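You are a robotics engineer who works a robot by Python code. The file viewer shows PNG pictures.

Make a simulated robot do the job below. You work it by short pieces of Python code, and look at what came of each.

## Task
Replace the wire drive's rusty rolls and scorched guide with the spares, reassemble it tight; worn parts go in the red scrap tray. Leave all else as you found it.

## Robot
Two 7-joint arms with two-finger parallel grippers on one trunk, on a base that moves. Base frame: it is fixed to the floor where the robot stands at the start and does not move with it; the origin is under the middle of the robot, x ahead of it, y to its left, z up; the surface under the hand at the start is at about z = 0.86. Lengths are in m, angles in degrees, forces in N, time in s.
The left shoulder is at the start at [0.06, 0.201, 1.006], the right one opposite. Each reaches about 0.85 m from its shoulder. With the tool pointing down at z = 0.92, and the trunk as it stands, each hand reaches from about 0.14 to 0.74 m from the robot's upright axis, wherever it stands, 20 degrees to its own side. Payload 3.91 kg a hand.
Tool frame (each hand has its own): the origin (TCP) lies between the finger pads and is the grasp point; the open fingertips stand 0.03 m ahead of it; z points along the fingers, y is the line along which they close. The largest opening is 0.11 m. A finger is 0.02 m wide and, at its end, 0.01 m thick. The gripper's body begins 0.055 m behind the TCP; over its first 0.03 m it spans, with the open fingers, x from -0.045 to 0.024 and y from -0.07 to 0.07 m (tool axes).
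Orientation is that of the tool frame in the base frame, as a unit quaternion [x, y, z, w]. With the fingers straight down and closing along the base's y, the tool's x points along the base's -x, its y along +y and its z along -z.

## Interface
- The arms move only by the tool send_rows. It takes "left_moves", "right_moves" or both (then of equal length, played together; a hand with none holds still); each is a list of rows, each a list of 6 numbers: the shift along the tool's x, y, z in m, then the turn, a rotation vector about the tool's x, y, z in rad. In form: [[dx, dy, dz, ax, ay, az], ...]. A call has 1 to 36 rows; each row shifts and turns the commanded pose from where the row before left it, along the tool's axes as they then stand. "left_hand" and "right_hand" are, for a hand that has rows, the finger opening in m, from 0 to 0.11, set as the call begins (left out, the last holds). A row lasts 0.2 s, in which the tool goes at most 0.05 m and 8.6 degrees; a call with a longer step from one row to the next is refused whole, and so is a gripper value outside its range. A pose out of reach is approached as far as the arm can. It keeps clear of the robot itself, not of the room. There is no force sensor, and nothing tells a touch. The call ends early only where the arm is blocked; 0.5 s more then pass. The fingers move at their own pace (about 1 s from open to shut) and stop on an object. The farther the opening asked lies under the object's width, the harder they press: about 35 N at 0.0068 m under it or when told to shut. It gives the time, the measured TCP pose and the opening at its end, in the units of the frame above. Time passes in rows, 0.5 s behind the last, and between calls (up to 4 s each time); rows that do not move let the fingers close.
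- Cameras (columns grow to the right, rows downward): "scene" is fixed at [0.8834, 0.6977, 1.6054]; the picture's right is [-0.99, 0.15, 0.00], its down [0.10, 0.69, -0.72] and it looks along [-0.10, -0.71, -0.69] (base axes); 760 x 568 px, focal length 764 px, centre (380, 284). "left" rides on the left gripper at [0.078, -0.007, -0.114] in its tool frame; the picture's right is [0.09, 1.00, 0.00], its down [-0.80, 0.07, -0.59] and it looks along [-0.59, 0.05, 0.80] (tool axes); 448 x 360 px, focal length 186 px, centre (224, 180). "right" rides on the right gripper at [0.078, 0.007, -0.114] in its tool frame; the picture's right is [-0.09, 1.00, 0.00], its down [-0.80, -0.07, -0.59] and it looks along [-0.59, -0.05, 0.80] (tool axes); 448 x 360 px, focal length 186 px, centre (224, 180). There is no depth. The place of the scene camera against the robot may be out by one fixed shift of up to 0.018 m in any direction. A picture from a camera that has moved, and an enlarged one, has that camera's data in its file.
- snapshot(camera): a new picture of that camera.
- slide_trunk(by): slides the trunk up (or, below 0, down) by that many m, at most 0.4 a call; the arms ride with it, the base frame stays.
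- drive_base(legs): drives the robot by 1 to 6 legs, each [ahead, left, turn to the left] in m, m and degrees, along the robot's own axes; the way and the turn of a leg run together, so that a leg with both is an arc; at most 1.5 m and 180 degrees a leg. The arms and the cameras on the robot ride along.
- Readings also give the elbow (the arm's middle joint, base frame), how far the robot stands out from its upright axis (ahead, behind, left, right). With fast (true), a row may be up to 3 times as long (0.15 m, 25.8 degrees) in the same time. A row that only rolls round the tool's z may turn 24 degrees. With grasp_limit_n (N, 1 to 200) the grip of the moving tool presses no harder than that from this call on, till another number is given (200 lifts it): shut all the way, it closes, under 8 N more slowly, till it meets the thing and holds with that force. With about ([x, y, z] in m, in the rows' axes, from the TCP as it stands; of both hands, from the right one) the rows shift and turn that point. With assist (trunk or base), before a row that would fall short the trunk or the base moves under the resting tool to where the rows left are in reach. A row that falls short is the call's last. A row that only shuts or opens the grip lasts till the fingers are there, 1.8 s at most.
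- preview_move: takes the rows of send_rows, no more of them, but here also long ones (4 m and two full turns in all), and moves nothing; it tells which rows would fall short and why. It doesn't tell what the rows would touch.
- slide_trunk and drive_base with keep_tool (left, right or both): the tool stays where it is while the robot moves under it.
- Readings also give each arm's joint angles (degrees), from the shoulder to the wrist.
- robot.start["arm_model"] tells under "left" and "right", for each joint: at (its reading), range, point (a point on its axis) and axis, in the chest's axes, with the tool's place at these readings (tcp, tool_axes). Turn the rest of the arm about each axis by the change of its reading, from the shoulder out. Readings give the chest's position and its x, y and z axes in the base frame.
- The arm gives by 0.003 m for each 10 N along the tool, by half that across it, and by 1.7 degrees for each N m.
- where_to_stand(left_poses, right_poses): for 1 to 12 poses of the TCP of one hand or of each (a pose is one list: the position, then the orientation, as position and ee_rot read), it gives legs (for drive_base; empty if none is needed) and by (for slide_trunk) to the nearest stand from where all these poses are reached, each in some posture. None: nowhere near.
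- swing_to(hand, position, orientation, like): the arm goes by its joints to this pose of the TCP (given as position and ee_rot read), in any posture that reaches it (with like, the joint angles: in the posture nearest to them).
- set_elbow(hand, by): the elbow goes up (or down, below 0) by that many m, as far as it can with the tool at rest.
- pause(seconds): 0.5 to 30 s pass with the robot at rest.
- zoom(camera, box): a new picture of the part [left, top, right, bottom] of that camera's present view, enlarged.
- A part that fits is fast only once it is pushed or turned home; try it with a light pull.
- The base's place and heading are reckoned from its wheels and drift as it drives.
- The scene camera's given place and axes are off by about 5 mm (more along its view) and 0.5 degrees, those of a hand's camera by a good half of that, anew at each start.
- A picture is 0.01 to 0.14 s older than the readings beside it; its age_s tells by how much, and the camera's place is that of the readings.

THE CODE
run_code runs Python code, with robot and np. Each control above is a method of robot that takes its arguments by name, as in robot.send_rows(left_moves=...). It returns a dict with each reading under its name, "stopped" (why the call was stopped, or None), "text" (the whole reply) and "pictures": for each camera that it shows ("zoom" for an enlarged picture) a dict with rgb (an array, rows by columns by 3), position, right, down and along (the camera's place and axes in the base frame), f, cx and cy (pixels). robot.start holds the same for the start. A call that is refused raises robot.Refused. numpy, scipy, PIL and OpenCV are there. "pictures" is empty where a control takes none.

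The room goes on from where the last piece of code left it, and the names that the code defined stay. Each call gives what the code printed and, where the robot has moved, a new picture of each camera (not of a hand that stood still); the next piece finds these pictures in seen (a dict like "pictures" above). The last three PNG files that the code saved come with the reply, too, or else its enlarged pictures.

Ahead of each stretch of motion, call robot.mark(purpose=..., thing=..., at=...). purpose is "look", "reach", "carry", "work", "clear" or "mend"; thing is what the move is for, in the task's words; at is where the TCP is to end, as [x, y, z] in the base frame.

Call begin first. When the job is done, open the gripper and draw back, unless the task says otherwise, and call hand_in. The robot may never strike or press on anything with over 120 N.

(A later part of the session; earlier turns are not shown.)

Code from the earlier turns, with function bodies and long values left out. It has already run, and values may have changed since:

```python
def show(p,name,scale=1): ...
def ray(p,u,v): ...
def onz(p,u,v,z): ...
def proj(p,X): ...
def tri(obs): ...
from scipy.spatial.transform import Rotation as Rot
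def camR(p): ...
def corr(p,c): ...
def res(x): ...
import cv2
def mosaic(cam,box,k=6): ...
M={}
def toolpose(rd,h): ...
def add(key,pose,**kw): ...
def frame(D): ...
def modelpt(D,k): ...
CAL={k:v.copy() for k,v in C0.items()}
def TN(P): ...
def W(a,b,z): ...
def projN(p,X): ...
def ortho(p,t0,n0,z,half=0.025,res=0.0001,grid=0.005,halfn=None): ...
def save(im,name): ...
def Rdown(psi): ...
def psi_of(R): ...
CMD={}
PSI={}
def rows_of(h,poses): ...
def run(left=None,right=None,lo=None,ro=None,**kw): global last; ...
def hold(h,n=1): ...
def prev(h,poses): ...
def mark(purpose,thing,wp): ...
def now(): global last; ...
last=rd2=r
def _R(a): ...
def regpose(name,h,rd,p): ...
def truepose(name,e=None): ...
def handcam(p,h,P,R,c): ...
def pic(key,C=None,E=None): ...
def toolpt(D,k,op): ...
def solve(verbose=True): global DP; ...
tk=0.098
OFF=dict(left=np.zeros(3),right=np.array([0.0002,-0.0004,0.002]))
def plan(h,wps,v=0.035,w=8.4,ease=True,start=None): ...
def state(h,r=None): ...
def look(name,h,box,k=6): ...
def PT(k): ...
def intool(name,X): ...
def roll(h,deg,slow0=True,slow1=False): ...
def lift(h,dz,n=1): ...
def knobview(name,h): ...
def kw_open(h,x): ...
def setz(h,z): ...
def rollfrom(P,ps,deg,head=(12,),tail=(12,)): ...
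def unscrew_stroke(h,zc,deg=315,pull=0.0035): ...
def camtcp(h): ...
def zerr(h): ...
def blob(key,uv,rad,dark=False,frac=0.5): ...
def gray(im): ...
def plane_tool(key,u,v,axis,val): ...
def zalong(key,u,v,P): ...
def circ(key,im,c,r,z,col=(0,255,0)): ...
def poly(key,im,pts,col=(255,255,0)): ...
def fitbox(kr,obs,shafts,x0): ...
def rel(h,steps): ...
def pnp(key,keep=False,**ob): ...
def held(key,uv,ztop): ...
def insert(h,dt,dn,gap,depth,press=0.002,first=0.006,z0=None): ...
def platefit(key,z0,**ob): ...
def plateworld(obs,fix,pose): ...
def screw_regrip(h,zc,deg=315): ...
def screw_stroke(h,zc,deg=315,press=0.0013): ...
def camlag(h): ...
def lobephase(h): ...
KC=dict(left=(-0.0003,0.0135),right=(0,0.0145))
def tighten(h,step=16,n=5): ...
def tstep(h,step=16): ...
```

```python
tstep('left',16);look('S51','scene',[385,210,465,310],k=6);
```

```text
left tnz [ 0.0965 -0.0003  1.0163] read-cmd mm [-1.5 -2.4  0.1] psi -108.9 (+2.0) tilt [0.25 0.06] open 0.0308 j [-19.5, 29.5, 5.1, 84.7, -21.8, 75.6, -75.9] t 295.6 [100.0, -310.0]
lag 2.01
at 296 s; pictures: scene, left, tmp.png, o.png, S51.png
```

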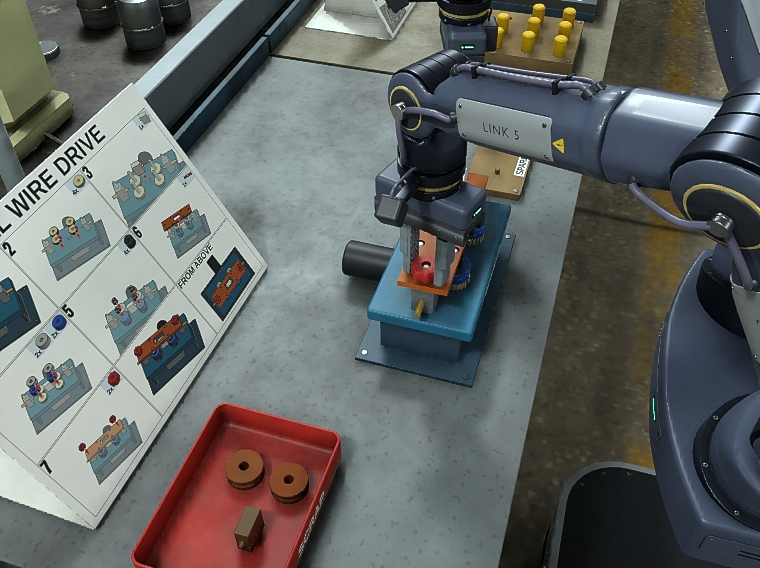

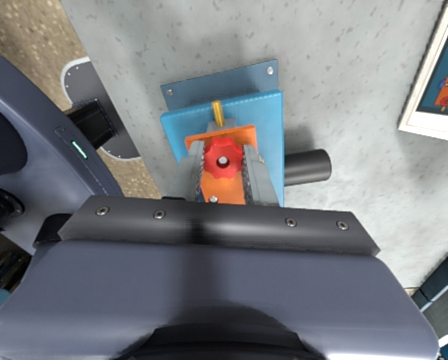

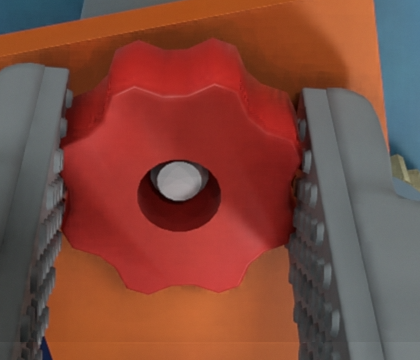

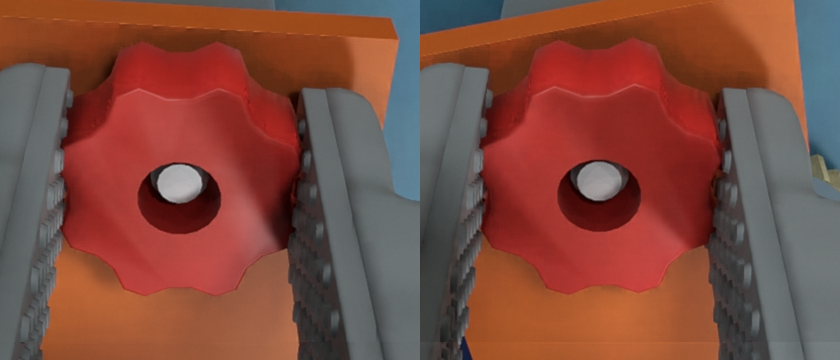

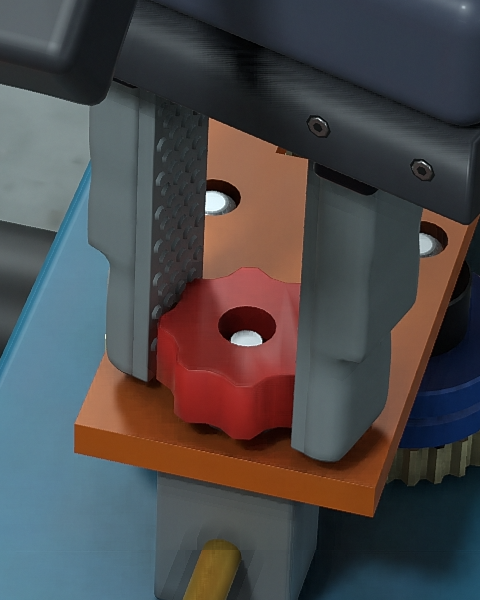

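```python
pnp('R35',ssbL=(744.5,406.5));ktop=intool('R35',onz(pic('R35'),346,313.5,0.8801));print(ktop)
mark('clear','left knob',(0.17,-0.13,1.15))
run(left=hold('left'),lo=0.05)
OFF['right']=np.array([-0.0008,-0.0025,0.0008])
L_=plan('left',[(tk,0,1.052,-108.9,0.018),(0.125,-0.04,1.11,-70),(0.17,-0.13,1.15,-10)])
R_=hold('right',2)+plan('right',[(-0.115,0.006,1.053,206,0.025),(-tk,0,1.048,208.1,0.016),(-tk,0,1.039,208.1,0.005)],ease=False)
prev('right',R_)
mark('carry','right knob',(-tk,0,1.023))
run(left=L_,right=R_)
look('R36','right',[0,20,300,200],k=4);look('S52','scene',[420,120,510,210],k=6)
p=pic('R36')
for k in ['shfR','shbR','shfL','shbL','bsbR']:print(k,proj(p,PT(k)))
```

```text
R35 res [-0.2 -0.  -0.  -0.  -0.   0.6  0.1 -0.2] 
 true [-0.2315  0.0911  0.8943] psi 118.95 tilt [-0.11 -0.02] true-cmd mm [-0.84 -3.16  0.28]
[-0.      0.      0.0142]
left tnz [ 0.0948 -0.0009  1.0172] read-cmd mm [-3.2 -3.   1. ] psi -108.9 (+0.0) tilt [0.41 0.06] open 0.0495 j [-19.3, 29.5, 5.5, 84.7, -22.0, 75.6, -77.6] t 296.4 [100.0, -310.0]
every row is in reach
left tnz [ 0.1685 -0.1317  1.1483] read-cmd mm [-1.9 -3.5  0.1] psi -10.0 (+0.3) tilt [-0.15 -0.21] open 0.0495 j [-31.4, 2.1, -3.5, 91.9, -17.5, 95.6, 17.5] t 300.7 [190.0, -150.0]
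right tnz [-0.0969 -0.0003  1.0365] read-cmd mm [ 0.3 -2.8 -1.7] psi 208.1 (-0.2) tilt [ 0.1  -0.05] open 0.0308 j [9.0, 36.2, 50.7, 82.7, -42.7, 88.6, -161.5] t 300.7 [360.0, -20.0]
shfR [633.5624 478.3986]
shbR [674.4311 298.1173]
shfL [222.7369 331.2461]
shbL [197.5445  97.9206]
bsbR [1065.7319  204.3414]
at 301 s; pictures: scene, right, left, R36.png, S52.png
```

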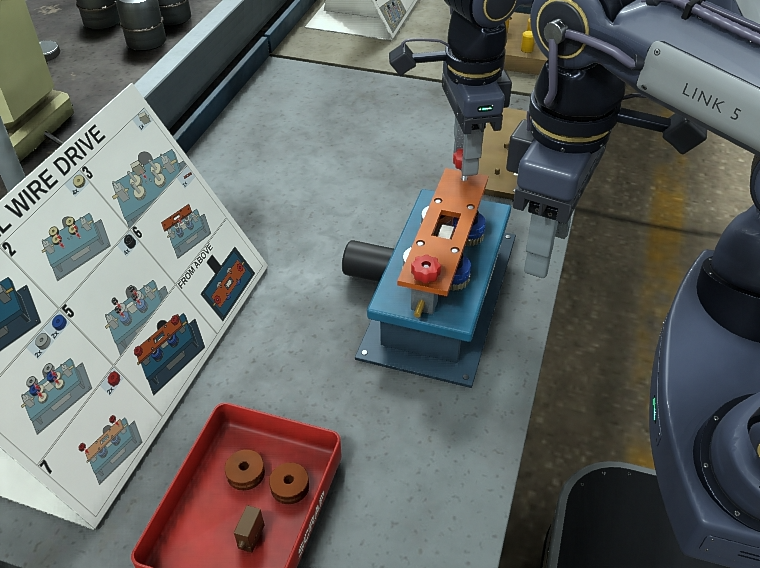

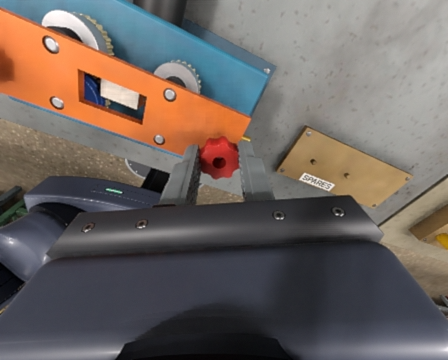

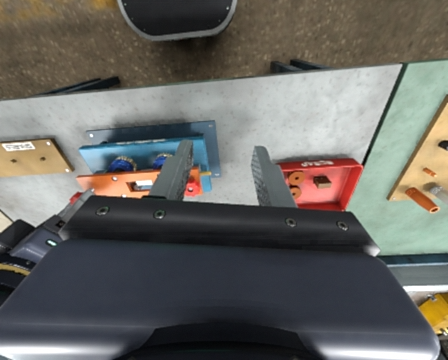

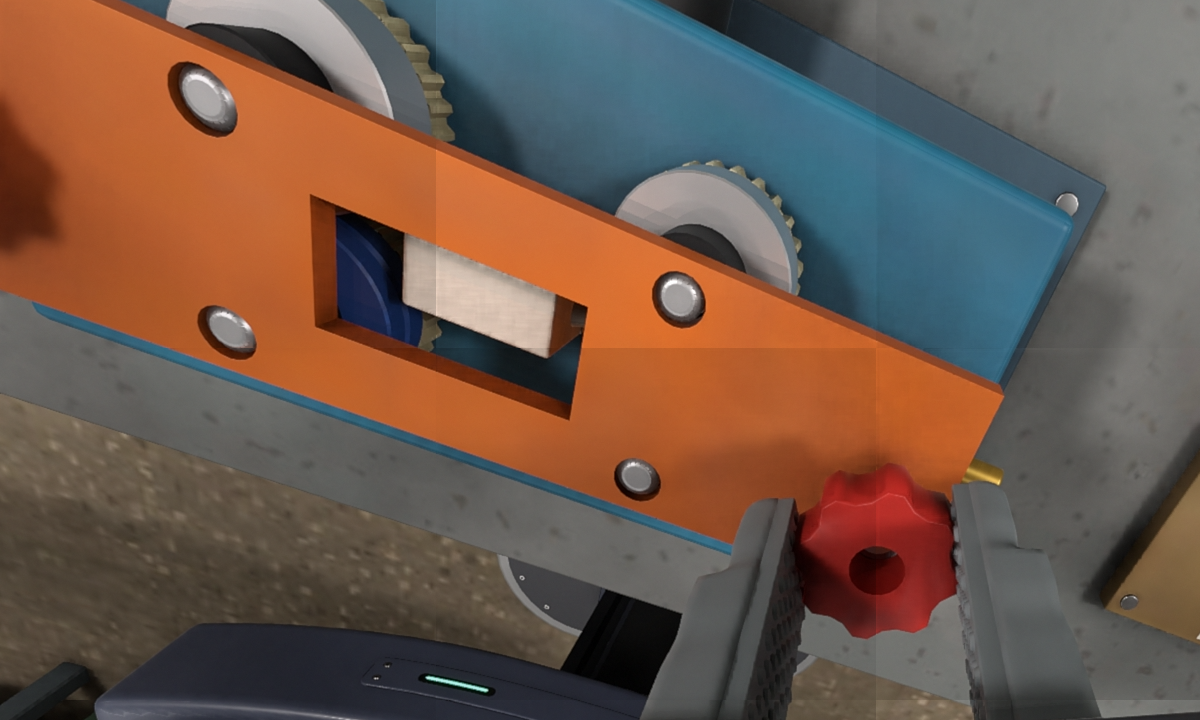

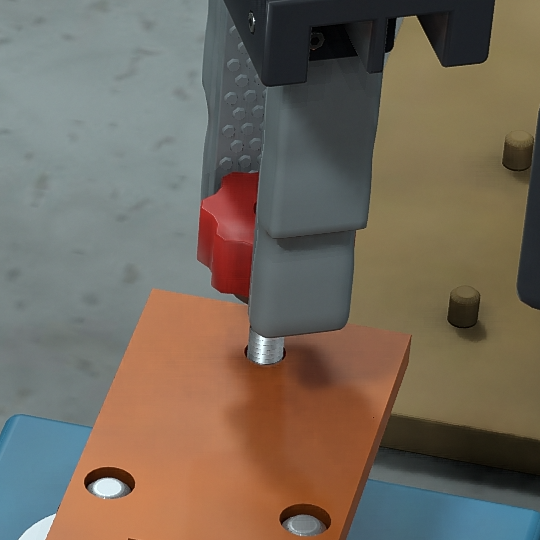

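```python
d=pnp('R36',shfR=(637,477),shbR=(679,297),shfL=(229.5,329),shbL=(205.5,96),bsbR=(1067.5,203),ssfL=(1129,602))
c=held('R36',(877,570.5),0.0142)
im=M['S52']['rgb'].copy();circ('S52',im,c,0.0055,c[2]);circ('S52',im,c,0.0166,c[2],(255,255,0));save(im[140:400,160:400].repeat(2,0).repeat(2,1),'o.png')
```

```text
R36 res [ 0.3 -0.7 -0.2 -0.4 -0.5  0.1 -0.3  0.6 -0.1  0.7  1.1 -0.2  0.1  0.1
  0.6 -0.   0.8  1.2] 
 true [-0.0967 -0.0008  1.0376] psi -152.11 tilt [-0.05  0.03] true-cmd mm [ 0.49 -3.28 -0.55]
in tool [0.     0.0001 0.0142] top centre [-0.0968 -0.0007  1.0234]
at 301 s; pictures: o.png
```

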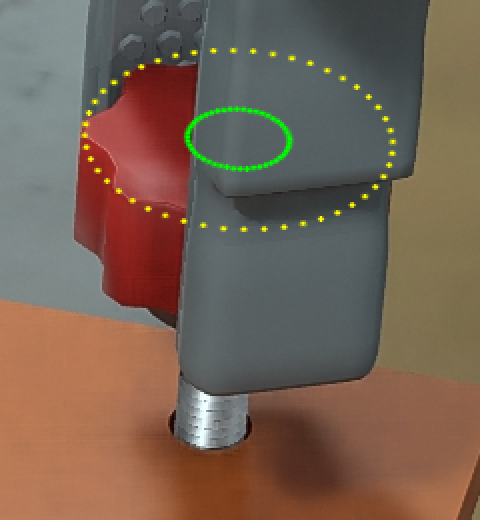

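```python
dt,dn=-0.0012,0.0007
run(right=rel('right',[(dt,dn,-0.0015),(dt,dn,-0.004),(dt,dn,-0.0075),(dt,dn,-0.011),(dt,dn,-0.0145),(dt,dn,-0.017)]));e=zerr('right');print(e)
i0=knobview('R37','right')['rgb'].copy();look('S53','scene',[420,120,510,210],k=6)
if e<0.004:
    mark('work','right knob',(-tk,0,1.018))
    a=lift('right',-0.001)
    run(right=a+rollfrom(a[0][0],PSI['right'],-315,head=(6,14)));print(zerr('right'))
    save(np.hstack([i0,knobview('R38','right')['rgb']]),'o.png');look('S54','scene',[425,130,505,200],k=6)
```

```text
right tnz [-0.0988 -0.0006  1.0236] read-cmd mm [-0.4 -3.8  2.4] psi 208.1 (-0.3) tilt [0.21 0.15] open 0.0308 j [9.9, 36.8, 50.2, 84.5, -43.3, 86.3, -161.2] t 302.1 [360.0, -20.0]
0.0018857444944289092
right tnz [-0.0986 -0.      1.0228] read-cmd mm [-0.2 -3.2  2.6] psi -106.9 (+0.1) tilt [ 0.24 -0.1 ] open 0.0308 j [-29.2, 28.9, -10.2, 84.5, -14.2, 74.4, 131.9] t 305.9 [100.0, -330.0]
0.002581947780565308
at 306 s; pictures: scene, right, R38.png, o.png, S54.png
```

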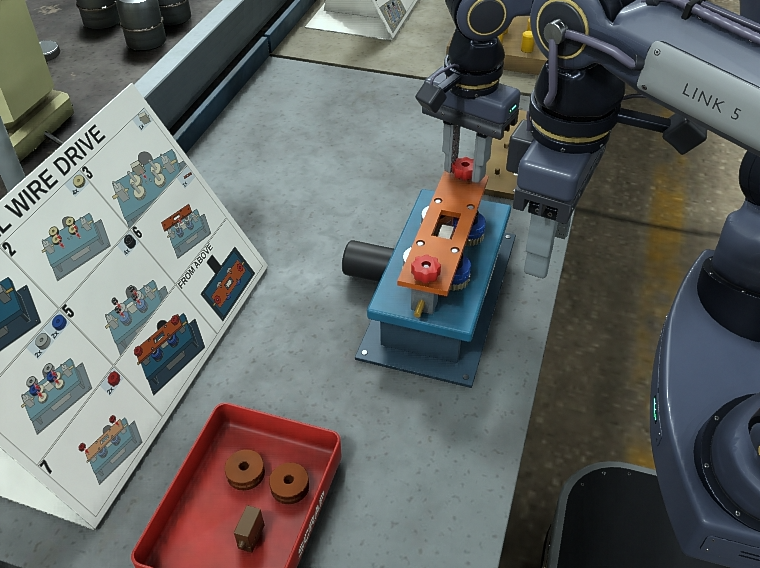

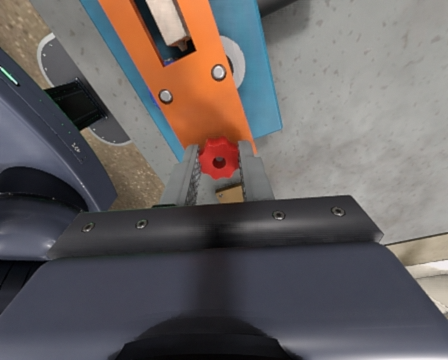

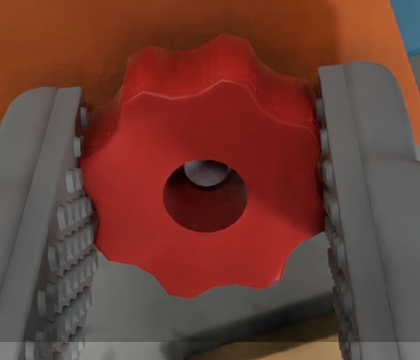

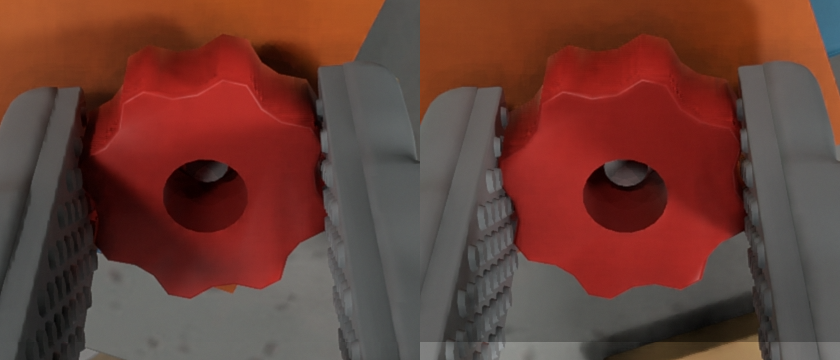

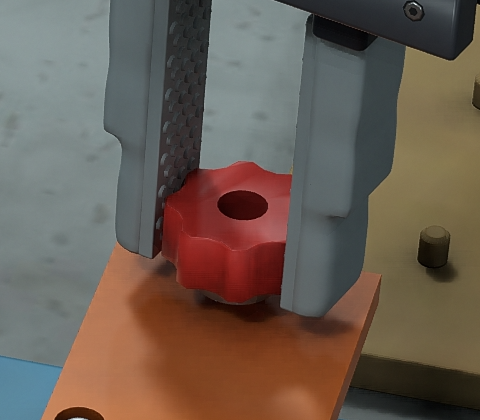

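```python
ims=[];fine=True
for i in range(3):
    screw_stroke('right',1.0212-0.0011*i)
    ims.append(knobview('R39','right')['rgb'].copy())
    lag=camlag('right');print('lag',lag)
    if abs(lag)>0.9 or last['stopped']:fine=False;break
if fine:
    screw_regrip('right',1.018)
    ims.append(knobview('R40','right')['rgb'].copy())
    a=lift('right',-0.0008)
    run(right=a+rollfrom(a[0][0],PSI['right'],-195,tail=(14,8,8)));print('lag',camlag('right'))
    ims.append(knobview('R41','right')['rgb'].copy())
save(np.hstack(ims[-3:]),'o.png');look('S55','scene',[425,130,505,200],k=6);
```

```text
right tnz [-0.1001 -0.0003  1.0202] read-cmd mm [-1.7 -3.5 -1. ] psi 208.1 (+0.0) tilt [0. 0.] open 0.0436 j [9.9, 36.7, 49.9, 84.7, -43.2, 86.0, -161.7] t 310.2 [360.0, -20.0]
right tnz [-0.0981 -0.0009  1.0194] read-cmd mm [ 0.3 -4.1 -1.8] psi 208.1 (+0.1) tilt [ 0.36 -0.05] open 0.0305 j [9.9, 36.7, 49.9, 84.7, -43.0, 85.9, -161.6] t 311.6 [360.0, -20.0]
right tnz [-0.0978 -0.001   1.02  ] read-cmd mm [ 0.6 -4.2  0.1] psi -106.9 (-0.1) tilt [ 0.15 -0.17] open 0.0305 j [-29.2, 29.0, -10.3, 84.8, -14.2, 74.1, 132.2] t 315.2 [100.0, -330.0]
lag -0.1506790693072304
right tnz [-0.1008 -0.0003  1.0198] read-cmd mm [-2.4 -3.5 -0.3] psi 208.1 (+0.0) tilt [0.05 0.1 ] open 0.0435 j [9.9, 36.8, 49.9, 85.0, -43.4, 85.9, -161.3] t 319.6 [360.0, -20.0]
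right tnz [-0.1005 -0.0004  1.0193] read-cmd mm [-2.1 -3.6 -0.8] psi 208.1 (+0.1) tilt [0. 0.] open 0.0307 j [9.9, 36.9, 49.9, 85.0, -43.3, 85.9, -161.4] t 320.7 [360.0, -20.0]
right tnz [-0.0991 -0.0004  1.0186] read-cmd mm [-0.7 -3.6 -0.2] psi -106.9 (-0.4) tilt [-0.1  -0.24] open 0.0307 j [-29.3, 29.1, -10.4, 85.1, -14.4, 73.8, 132.4] t 324.3 [100.0, -330.0]
lag -0.28985353421612103
right tnz [-0.1007  0.0006  1.0191] read-cmd mm [-2.3 -2.6  0.1] psi 208.1 (+0.1) tilt [0.26 0.25] open 0.0445 j [10.3, 36.7, 50.0, 85.3, -43.5, 85.3, -161.6] t 328.5 [360.0, -20.0]
right tnz [-0.099  -0.0014  1.0177] read-cmd mm [-0.6 -4.6 -1.3] psi 208.1 (-0.1) tilt [ 0.36 -0.05] open 0.0302 j [10.1, 36.9, 49.8, 85.3, -43.3, 85.3, -161.2] t 329.5 [360.0, -20.0]
right tnz [-0.0988 -0.0008  1.0163] read-cmd mm [-0.4 -4.  -1.4] psi -106.9 (-0.4) tilt [ 0.15 -0.17] open 0.0302 j [-29.2, 29.1, -10.6, 85.3, -14.1, 73.4, 132.2] t 333.1 [100.0, -330.0]
lag -0.32879687981198913
right tnz [-0.0993 -0.0003  1.0164] read-cmd mm [-0.9 -3.5 -1.6] psi 208.1 (+0.0) tilt [0.26 0.25] open 0.0443 j [10.1, 36.8, 49.7, 85.3, -43.4, 85.2, -161.4] t 337.6 [360.0, -20.0]
right tnz [-0.0988  0.0006  1.0158] read-cmd mm [-0.4 -2.6 -2.2] psi 208.1 (+0.0) tilt [ 0.26 -0.  ] open 0.0304 j [10.1, 36.9, 49.7, 85.3, -43.3, 85.2, -161.4] t 338.6 [360.0, -20.0]
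right tnz [-0.098  -0.0001  1.0158] read-cmd mm [ 0.4 -3.3 -1.4] psi 13.1 (+0.3) tilt [-0.25 -0.03] open 0.0304 j [-13.9, 29.2, 11.9, 85.4, -24.8, 76.2, 20.0] t 341.5 [220.0, -210.0]
lag 0.31075169927595425
at 341 s; pictures: scene, right, R41.png, o.png, S55.png
```

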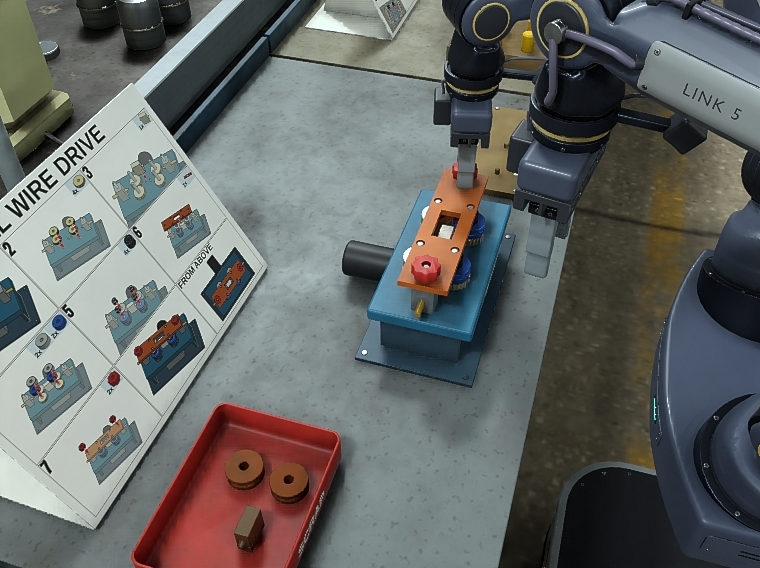

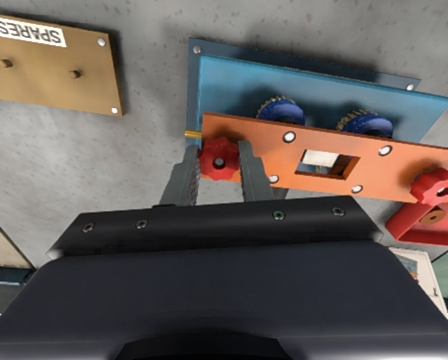

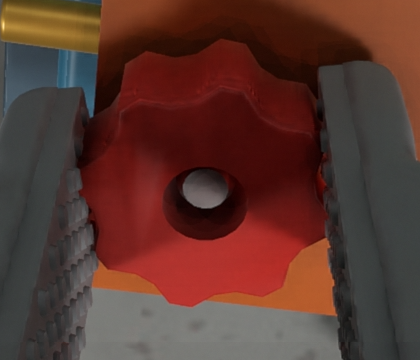

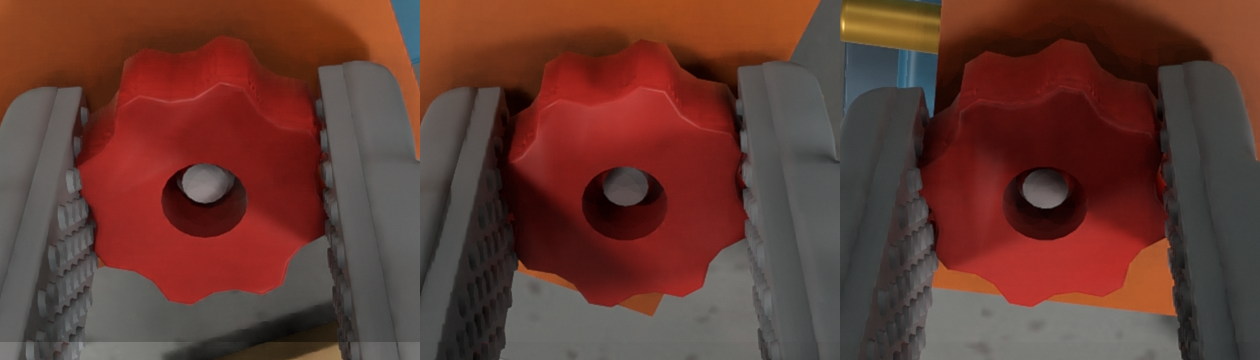

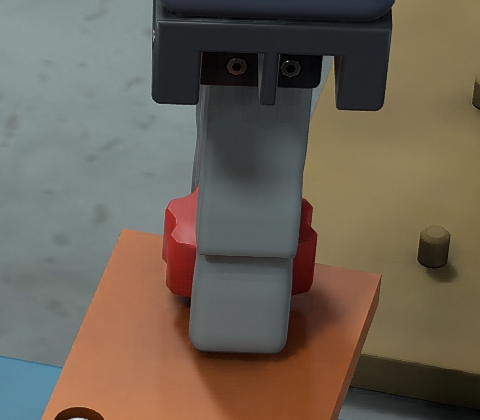

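```python
ref=knobview('tmp','right')['rgb'].copy()
run(right=[(CMD['right'][0],PSI['right']-a) for a in(8,16,24,30)]);print('lag',camlag('right'))
save(np.hstack([ref,knobview('tmp','right')['rgb']]),'o.png');look('S56','scene',[425,130,505,200],k=6);
```

```text
right tnz [-0.0981  0.0002  1.0158] read-cmd mm [ 0.3 -3.  -1.4] psi -16.9 (+1.9) tilt [-0.01 -0.11] open 0.0305 j [-17.8, 29.0, 6.1, 85.3, -22.0, 75.4, 46.4] t 342.8 [190.0, -240.0]
lag 1.813336850351135
at 343 s; pictures: scene, right, tmp.png, o.png, S56.png
```

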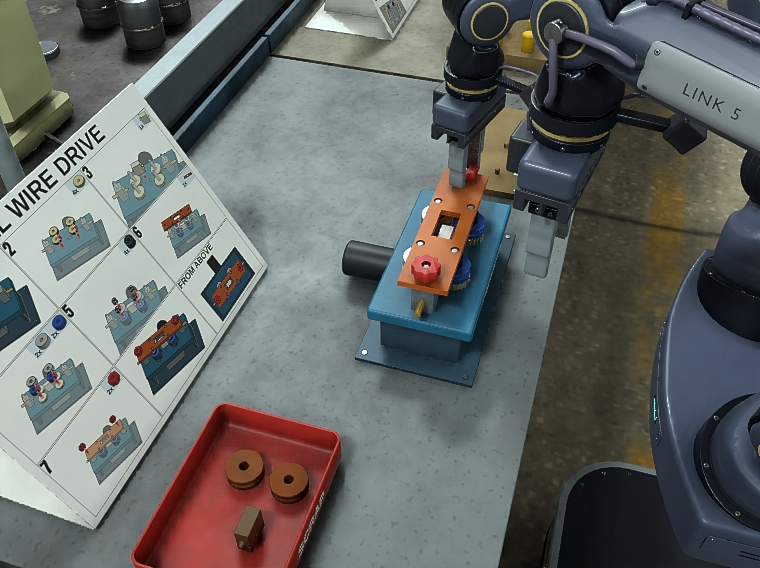

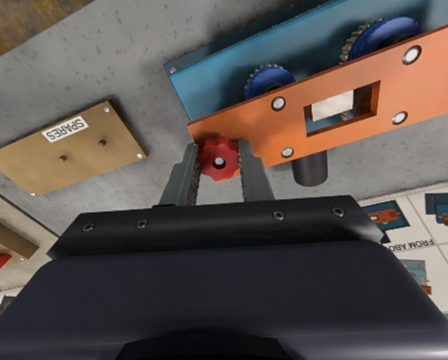

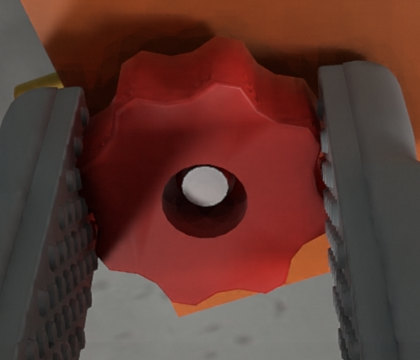

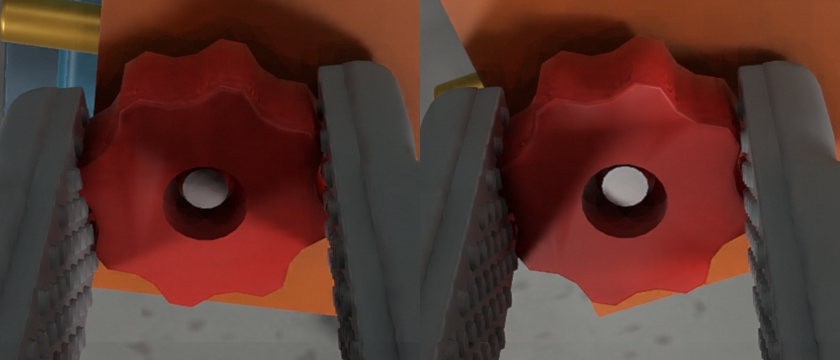

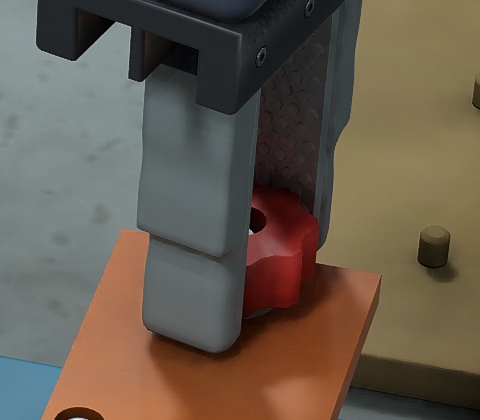

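```python
mark('clear','right knob',(-0.17,-0.10,1.14))
run(right=hold('right'),ro=0.055)
run(right=plan('right',[(-tk,0,1.055,-16.9,0.018),(-0.12,-0.035,1.11,-8),(-0.17,-0.10,1.14,0)]))
M['Sf']=mosaic('scene',[345,150,525,395],k=5)
save(np.hstack([M['S1']['rgb'][:900,200:],M['Sf']['rgb'][:900,200:]]),'final.png')
look('Rf','right',[215,70,420,200],k=6);look('Tf','scene',[120,390,360,568],k=3);
```

```text
right tnz [-0.0987  0.0004  1.0155] read-cmd mm [-0.3 -2.8 -1.7] psi -16.9 (+0.0) tilt [ 0.1  -0.24] open 0.0546 j [-17.9, 28.9, 5.8, 85.1, -21.9, 75.4, 47.9] t 343.6 [190.0, -240.0]
right tnz [-0.1707 -0.0994  1.1387] read-cmd mm [-1.5 -1.9 -0.5] psi 0.0 (-0.1) tilt [0.41 0.26] open 0.0546 j [-16.4, 5.8, 8.7, 89.3, -18.8, 93.0, 25.9] t 345.7 [140.0, -200.0]
at 346 s; pictures: scene, right, final.png, Rf.png, Tf.png
```

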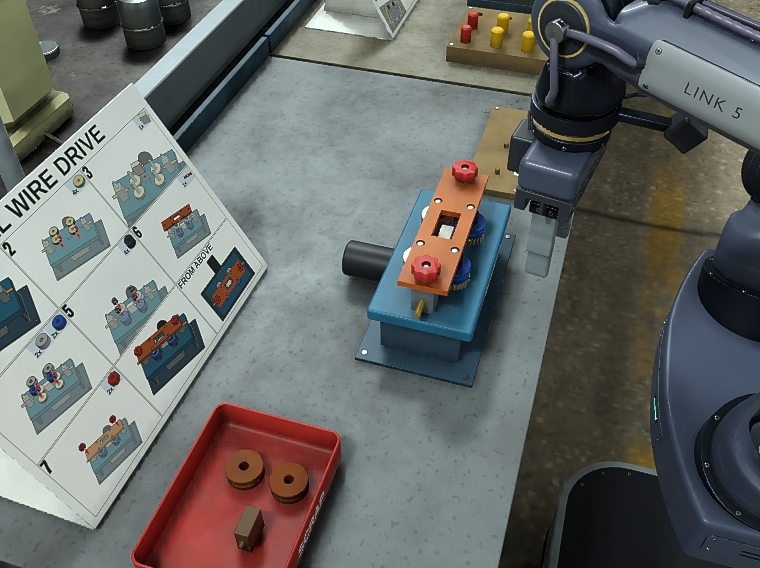

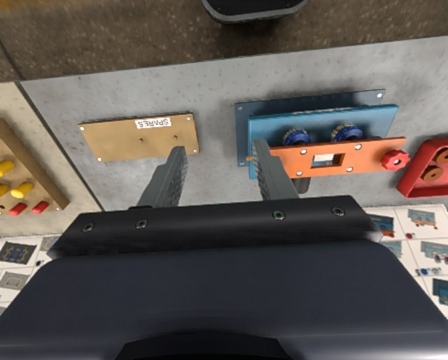

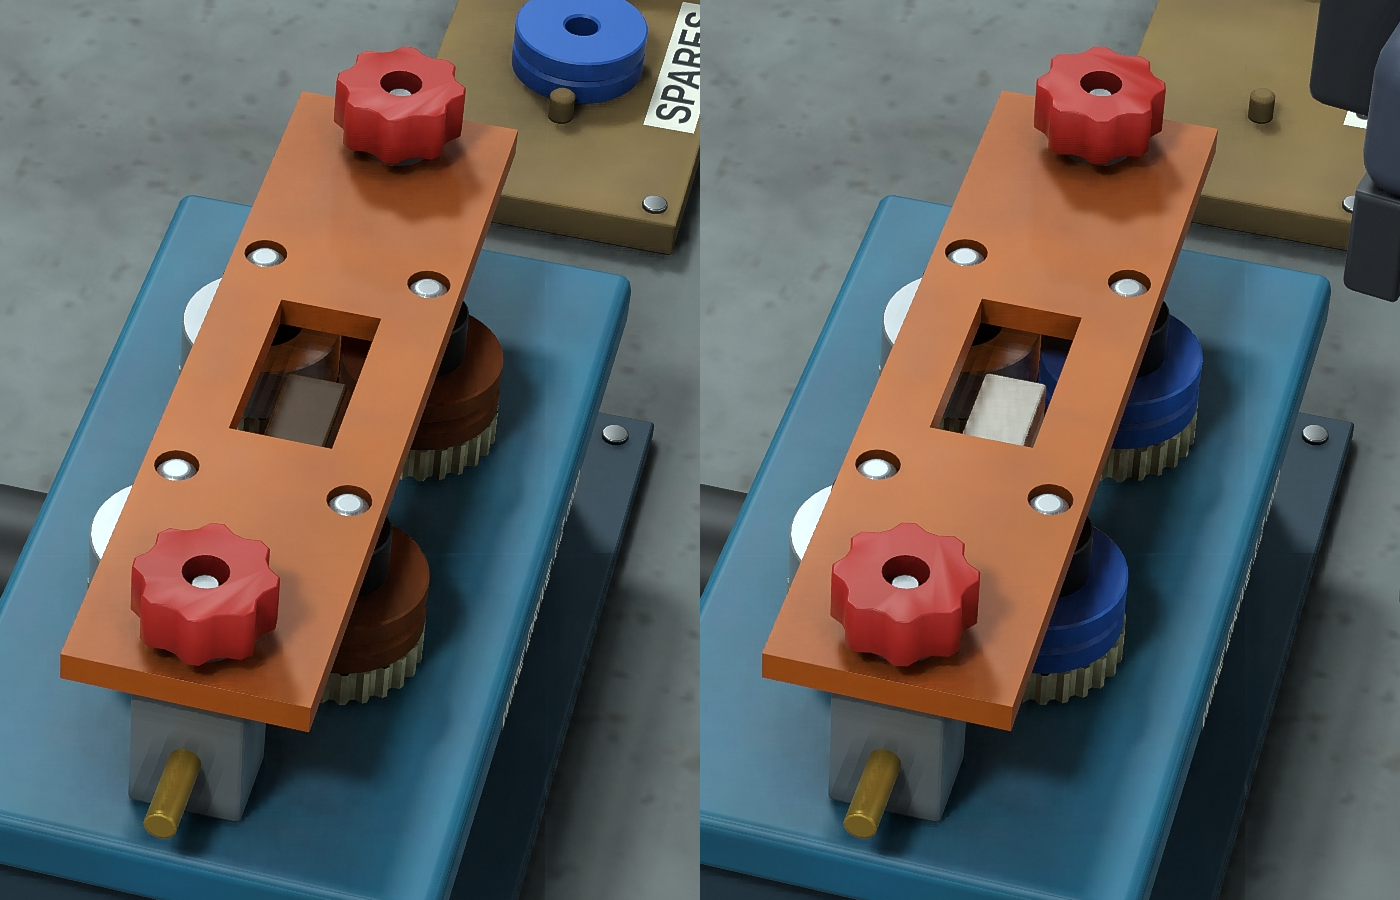

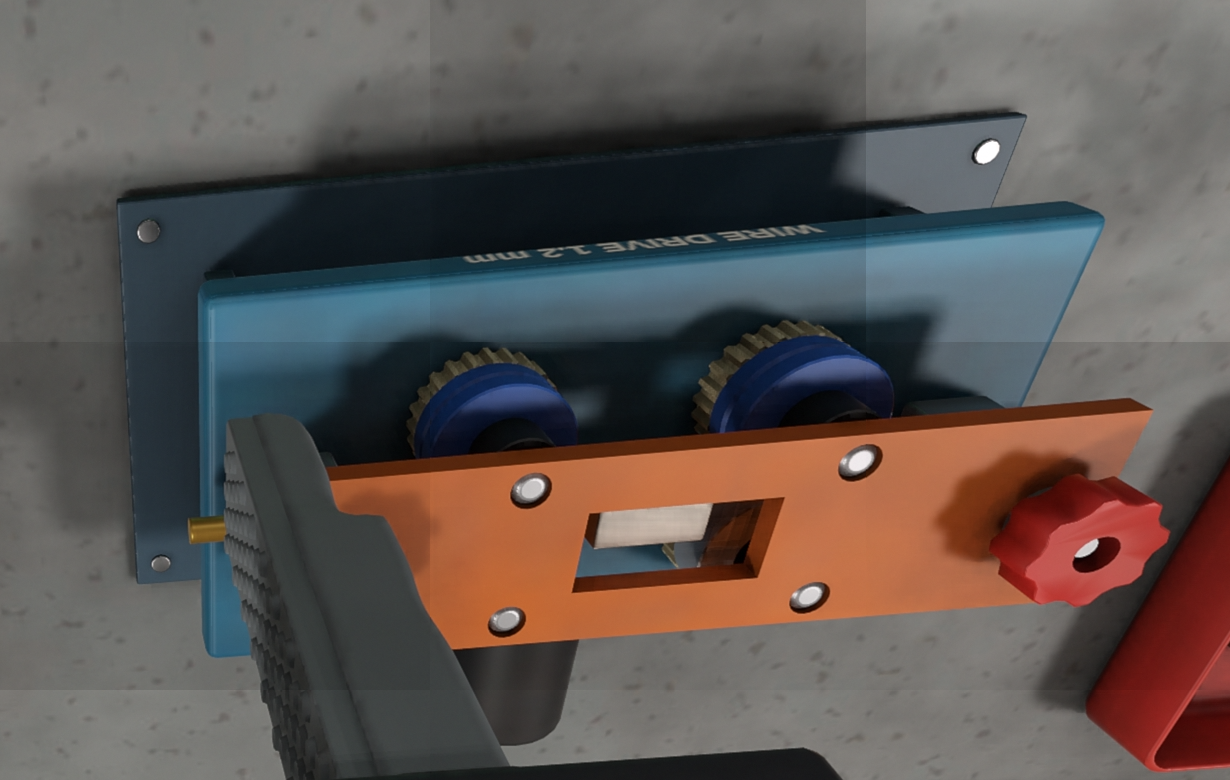

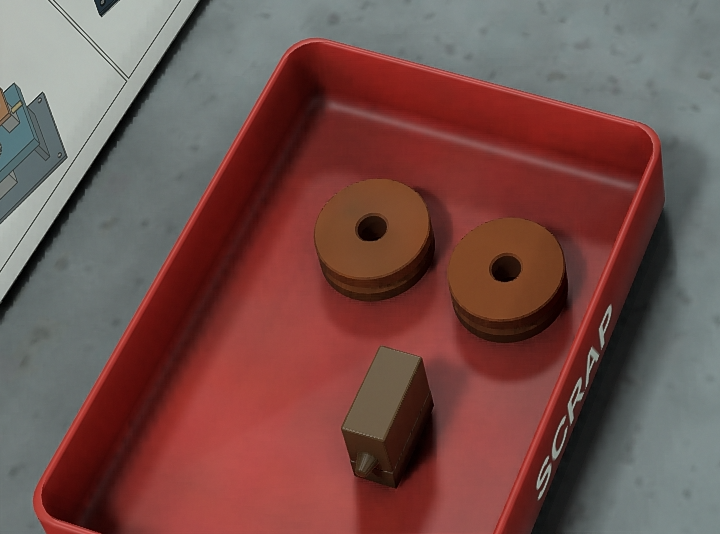

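Request:
hand_in()

```text
Handed in.
```

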